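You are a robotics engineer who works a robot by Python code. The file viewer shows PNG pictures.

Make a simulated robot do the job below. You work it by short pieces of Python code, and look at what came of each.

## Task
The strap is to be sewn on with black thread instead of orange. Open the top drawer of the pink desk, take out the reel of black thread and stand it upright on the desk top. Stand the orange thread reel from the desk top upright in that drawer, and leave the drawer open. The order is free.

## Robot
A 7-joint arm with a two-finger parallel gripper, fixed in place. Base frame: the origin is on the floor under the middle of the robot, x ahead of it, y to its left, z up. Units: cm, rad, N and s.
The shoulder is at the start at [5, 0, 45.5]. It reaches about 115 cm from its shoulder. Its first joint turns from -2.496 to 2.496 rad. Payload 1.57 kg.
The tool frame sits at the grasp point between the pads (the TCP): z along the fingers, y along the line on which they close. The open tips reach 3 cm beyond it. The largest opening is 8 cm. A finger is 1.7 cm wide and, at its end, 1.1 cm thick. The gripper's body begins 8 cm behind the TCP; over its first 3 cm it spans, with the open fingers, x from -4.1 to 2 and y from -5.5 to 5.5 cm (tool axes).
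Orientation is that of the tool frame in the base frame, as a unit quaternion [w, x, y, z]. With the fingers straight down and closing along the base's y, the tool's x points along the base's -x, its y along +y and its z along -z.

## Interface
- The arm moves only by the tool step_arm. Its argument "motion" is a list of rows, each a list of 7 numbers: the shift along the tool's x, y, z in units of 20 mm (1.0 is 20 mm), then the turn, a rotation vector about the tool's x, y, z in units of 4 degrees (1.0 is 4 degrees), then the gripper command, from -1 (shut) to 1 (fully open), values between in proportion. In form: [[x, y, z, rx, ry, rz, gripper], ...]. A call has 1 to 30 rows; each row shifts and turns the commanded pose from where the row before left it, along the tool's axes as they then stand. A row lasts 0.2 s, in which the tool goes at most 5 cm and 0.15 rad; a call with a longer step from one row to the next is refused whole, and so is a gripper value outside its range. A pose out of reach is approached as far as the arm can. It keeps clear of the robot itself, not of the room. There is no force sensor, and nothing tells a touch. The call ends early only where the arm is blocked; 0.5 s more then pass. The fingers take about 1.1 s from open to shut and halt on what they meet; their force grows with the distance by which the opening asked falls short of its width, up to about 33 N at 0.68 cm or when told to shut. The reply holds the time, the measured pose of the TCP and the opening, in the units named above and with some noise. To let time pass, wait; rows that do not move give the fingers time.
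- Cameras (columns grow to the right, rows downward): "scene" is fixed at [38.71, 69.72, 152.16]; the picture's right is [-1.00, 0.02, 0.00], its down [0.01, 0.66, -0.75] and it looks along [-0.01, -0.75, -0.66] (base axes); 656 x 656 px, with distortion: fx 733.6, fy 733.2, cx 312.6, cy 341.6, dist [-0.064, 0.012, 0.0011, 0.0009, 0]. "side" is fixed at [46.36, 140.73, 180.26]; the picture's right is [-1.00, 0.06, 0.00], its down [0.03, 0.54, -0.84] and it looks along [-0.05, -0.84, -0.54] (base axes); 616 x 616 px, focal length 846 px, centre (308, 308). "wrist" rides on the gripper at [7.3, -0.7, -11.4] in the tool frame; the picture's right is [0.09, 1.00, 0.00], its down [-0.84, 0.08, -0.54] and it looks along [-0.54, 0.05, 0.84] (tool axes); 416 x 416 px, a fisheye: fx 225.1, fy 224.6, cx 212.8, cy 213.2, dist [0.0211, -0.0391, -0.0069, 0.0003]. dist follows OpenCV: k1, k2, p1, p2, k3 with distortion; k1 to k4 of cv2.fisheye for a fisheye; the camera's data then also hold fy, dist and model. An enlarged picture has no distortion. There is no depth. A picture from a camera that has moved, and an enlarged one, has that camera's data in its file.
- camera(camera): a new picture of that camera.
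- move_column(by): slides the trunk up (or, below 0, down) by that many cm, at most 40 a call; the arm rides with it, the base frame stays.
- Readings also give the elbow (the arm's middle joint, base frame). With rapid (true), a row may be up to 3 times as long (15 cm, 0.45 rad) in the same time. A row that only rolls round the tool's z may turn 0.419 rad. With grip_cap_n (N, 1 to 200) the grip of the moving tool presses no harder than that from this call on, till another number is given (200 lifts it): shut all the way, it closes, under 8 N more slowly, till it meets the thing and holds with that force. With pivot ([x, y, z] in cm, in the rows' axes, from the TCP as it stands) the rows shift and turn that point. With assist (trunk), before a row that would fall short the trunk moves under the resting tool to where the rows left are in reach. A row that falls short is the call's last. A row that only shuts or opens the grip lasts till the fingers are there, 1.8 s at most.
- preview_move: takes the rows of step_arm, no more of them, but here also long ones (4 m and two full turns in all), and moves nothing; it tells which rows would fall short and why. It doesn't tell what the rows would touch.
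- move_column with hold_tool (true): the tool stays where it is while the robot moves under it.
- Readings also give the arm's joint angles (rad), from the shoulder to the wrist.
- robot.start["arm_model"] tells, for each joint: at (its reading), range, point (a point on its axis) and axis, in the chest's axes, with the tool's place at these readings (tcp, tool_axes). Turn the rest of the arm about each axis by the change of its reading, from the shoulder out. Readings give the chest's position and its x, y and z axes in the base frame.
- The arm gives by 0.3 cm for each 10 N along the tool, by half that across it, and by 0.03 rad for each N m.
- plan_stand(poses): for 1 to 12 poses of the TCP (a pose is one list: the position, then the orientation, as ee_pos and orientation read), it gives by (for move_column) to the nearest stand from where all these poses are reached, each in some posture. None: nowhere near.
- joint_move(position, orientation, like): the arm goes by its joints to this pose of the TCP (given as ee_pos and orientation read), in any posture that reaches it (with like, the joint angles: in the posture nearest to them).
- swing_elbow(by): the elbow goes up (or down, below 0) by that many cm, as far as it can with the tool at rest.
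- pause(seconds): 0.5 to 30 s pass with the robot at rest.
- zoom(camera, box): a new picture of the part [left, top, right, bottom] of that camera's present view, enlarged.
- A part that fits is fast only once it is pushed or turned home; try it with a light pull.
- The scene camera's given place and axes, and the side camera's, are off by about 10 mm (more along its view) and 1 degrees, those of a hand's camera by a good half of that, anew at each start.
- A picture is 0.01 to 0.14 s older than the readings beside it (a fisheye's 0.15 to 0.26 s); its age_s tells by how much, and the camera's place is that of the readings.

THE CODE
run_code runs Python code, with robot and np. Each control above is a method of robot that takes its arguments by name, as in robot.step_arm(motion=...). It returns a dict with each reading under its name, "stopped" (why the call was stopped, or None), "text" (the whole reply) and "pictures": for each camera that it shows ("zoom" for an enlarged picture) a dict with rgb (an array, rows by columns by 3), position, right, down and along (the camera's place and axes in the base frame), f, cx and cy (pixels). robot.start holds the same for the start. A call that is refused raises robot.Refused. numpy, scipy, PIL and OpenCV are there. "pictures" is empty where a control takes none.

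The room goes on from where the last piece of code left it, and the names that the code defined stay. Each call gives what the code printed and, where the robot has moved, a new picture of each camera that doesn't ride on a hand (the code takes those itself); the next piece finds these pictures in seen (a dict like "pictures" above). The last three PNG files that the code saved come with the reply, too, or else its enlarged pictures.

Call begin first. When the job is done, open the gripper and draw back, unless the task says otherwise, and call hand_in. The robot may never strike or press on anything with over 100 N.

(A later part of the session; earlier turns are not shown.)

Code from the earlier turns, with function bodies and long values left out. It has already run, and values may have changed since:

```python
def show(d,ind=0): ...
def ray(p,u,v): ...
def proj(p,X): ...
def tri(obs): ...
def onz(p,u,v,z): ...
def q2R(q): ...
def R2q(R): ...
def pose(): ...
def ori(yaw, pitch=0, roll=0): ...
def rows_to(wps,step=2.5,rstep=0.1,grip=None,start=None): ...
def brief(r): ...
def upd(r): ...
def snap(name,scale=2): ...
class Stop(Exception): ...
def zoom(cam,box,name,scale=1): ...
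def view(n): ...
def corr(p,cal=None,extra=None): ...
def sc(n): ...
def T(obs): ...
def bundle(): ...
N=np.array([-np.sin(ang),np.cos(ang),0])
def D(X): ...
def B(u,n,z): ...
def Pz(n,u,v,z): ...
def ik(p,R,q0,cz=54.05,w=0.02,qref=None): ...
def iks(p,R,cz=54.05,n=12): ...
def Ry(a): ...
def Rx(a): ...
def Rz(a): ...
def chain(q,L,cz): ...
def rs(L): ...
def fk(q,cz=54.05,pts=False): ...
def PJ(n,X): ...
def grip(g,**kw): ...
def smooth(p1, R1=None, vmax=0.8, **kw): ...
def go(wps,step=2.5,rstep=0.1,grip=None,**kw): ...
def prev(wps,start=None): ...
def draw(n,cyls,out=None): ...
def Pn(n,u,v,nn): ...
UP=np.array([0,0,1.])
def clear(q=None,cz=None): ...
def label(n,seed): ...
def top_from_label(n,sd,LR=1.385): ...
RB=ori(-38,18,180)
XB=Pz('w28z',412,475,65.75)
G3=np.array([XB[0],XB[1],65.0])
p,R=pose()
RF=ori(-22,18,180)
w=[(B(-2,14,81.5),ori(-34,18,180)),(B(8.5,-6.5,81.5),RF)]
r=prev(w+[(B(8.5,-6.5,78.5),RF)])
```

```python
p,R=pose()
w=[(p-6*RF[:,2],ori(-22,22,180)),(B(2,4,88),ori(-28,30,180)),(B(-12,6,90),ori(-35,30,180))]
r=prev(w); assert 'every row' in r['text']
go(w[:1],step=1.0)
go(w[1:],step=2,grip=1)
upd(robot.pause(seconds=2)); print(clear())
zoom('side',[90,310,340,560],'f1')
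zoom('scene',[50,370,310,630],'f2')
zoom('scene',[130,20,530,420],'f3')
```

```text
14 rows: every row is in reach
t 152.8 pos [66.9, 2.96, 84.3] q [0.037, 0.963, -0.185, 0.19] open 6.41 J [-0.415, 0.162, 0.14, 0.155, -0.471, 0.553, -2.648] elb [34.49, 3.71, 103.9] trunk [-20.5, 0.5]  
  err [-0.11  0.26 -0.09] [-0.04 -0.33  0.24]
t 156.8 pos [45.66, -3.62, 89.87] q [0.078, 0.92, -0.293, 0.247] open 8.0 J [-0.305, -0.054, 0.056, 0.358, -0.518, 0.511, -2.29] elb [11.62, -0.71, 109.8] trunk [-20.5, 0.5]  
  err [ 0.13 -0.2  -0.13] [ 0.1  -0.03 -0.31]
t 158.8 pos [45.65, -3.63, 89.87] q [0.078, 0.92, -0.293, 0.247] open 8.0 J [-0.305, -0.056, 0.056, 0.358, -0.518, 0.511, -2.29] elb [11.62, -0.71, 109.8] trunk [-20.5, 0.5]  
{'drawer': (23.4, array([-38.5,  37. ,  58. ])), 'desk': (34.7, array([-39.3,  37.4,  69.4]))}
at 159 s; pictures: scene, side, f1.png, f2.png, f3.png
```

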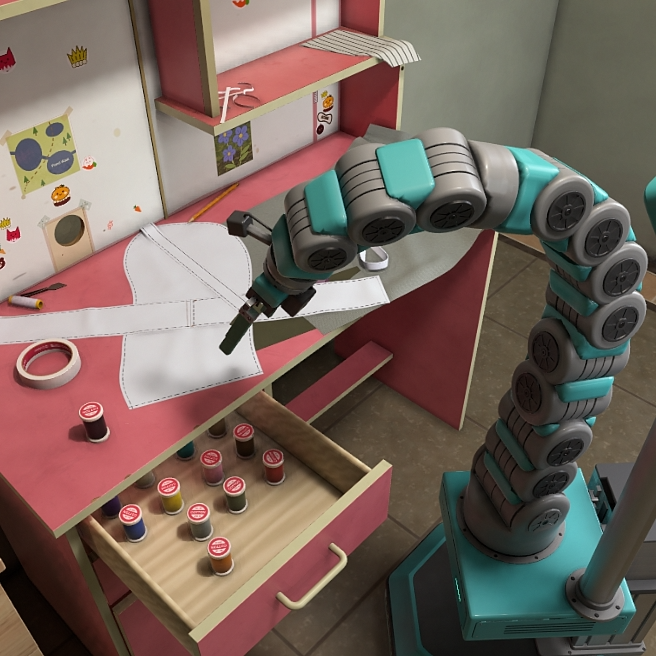

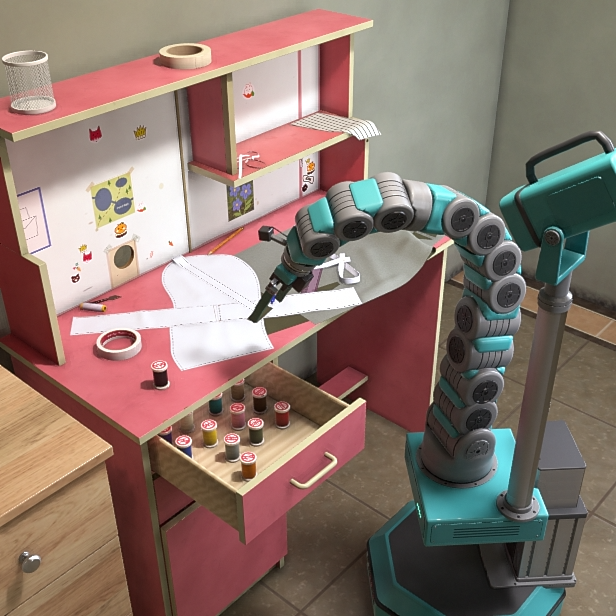

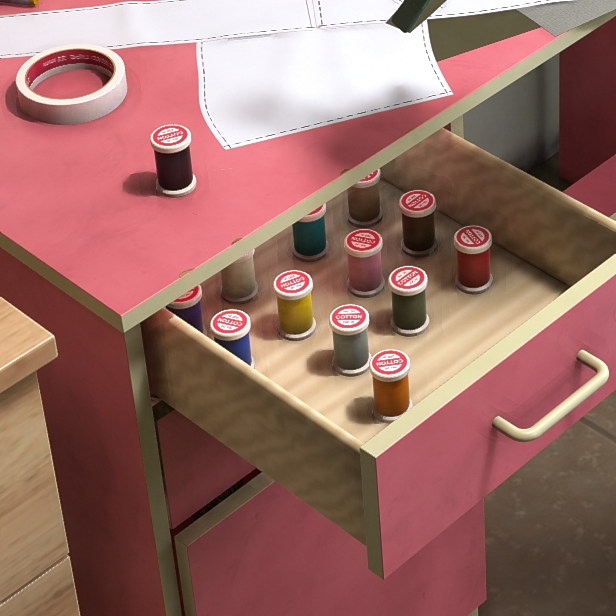

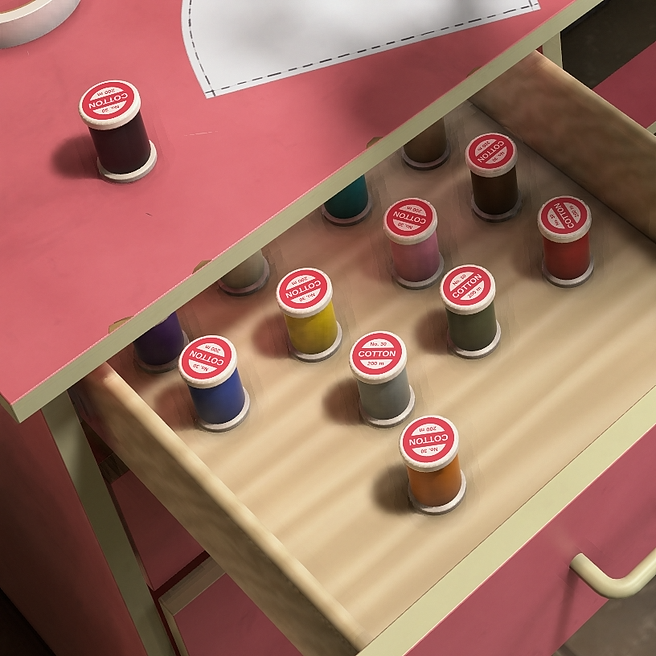

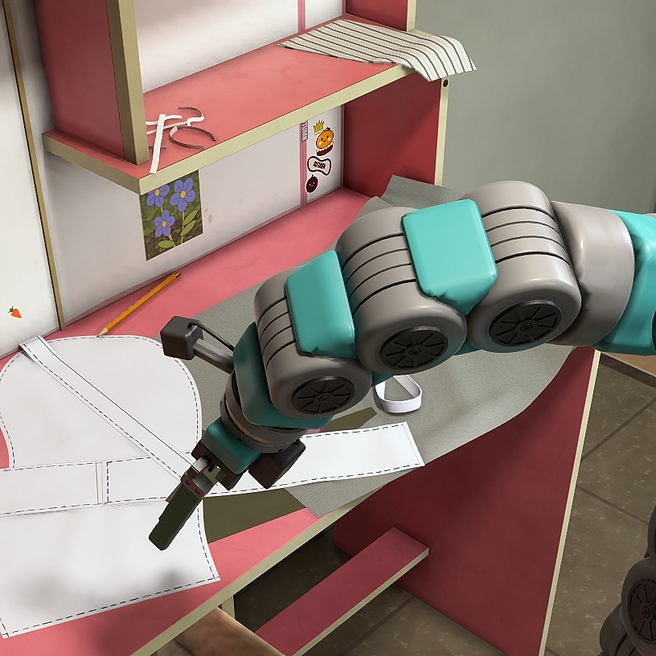

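Request:
hand_in()

```text
Handed in.
```

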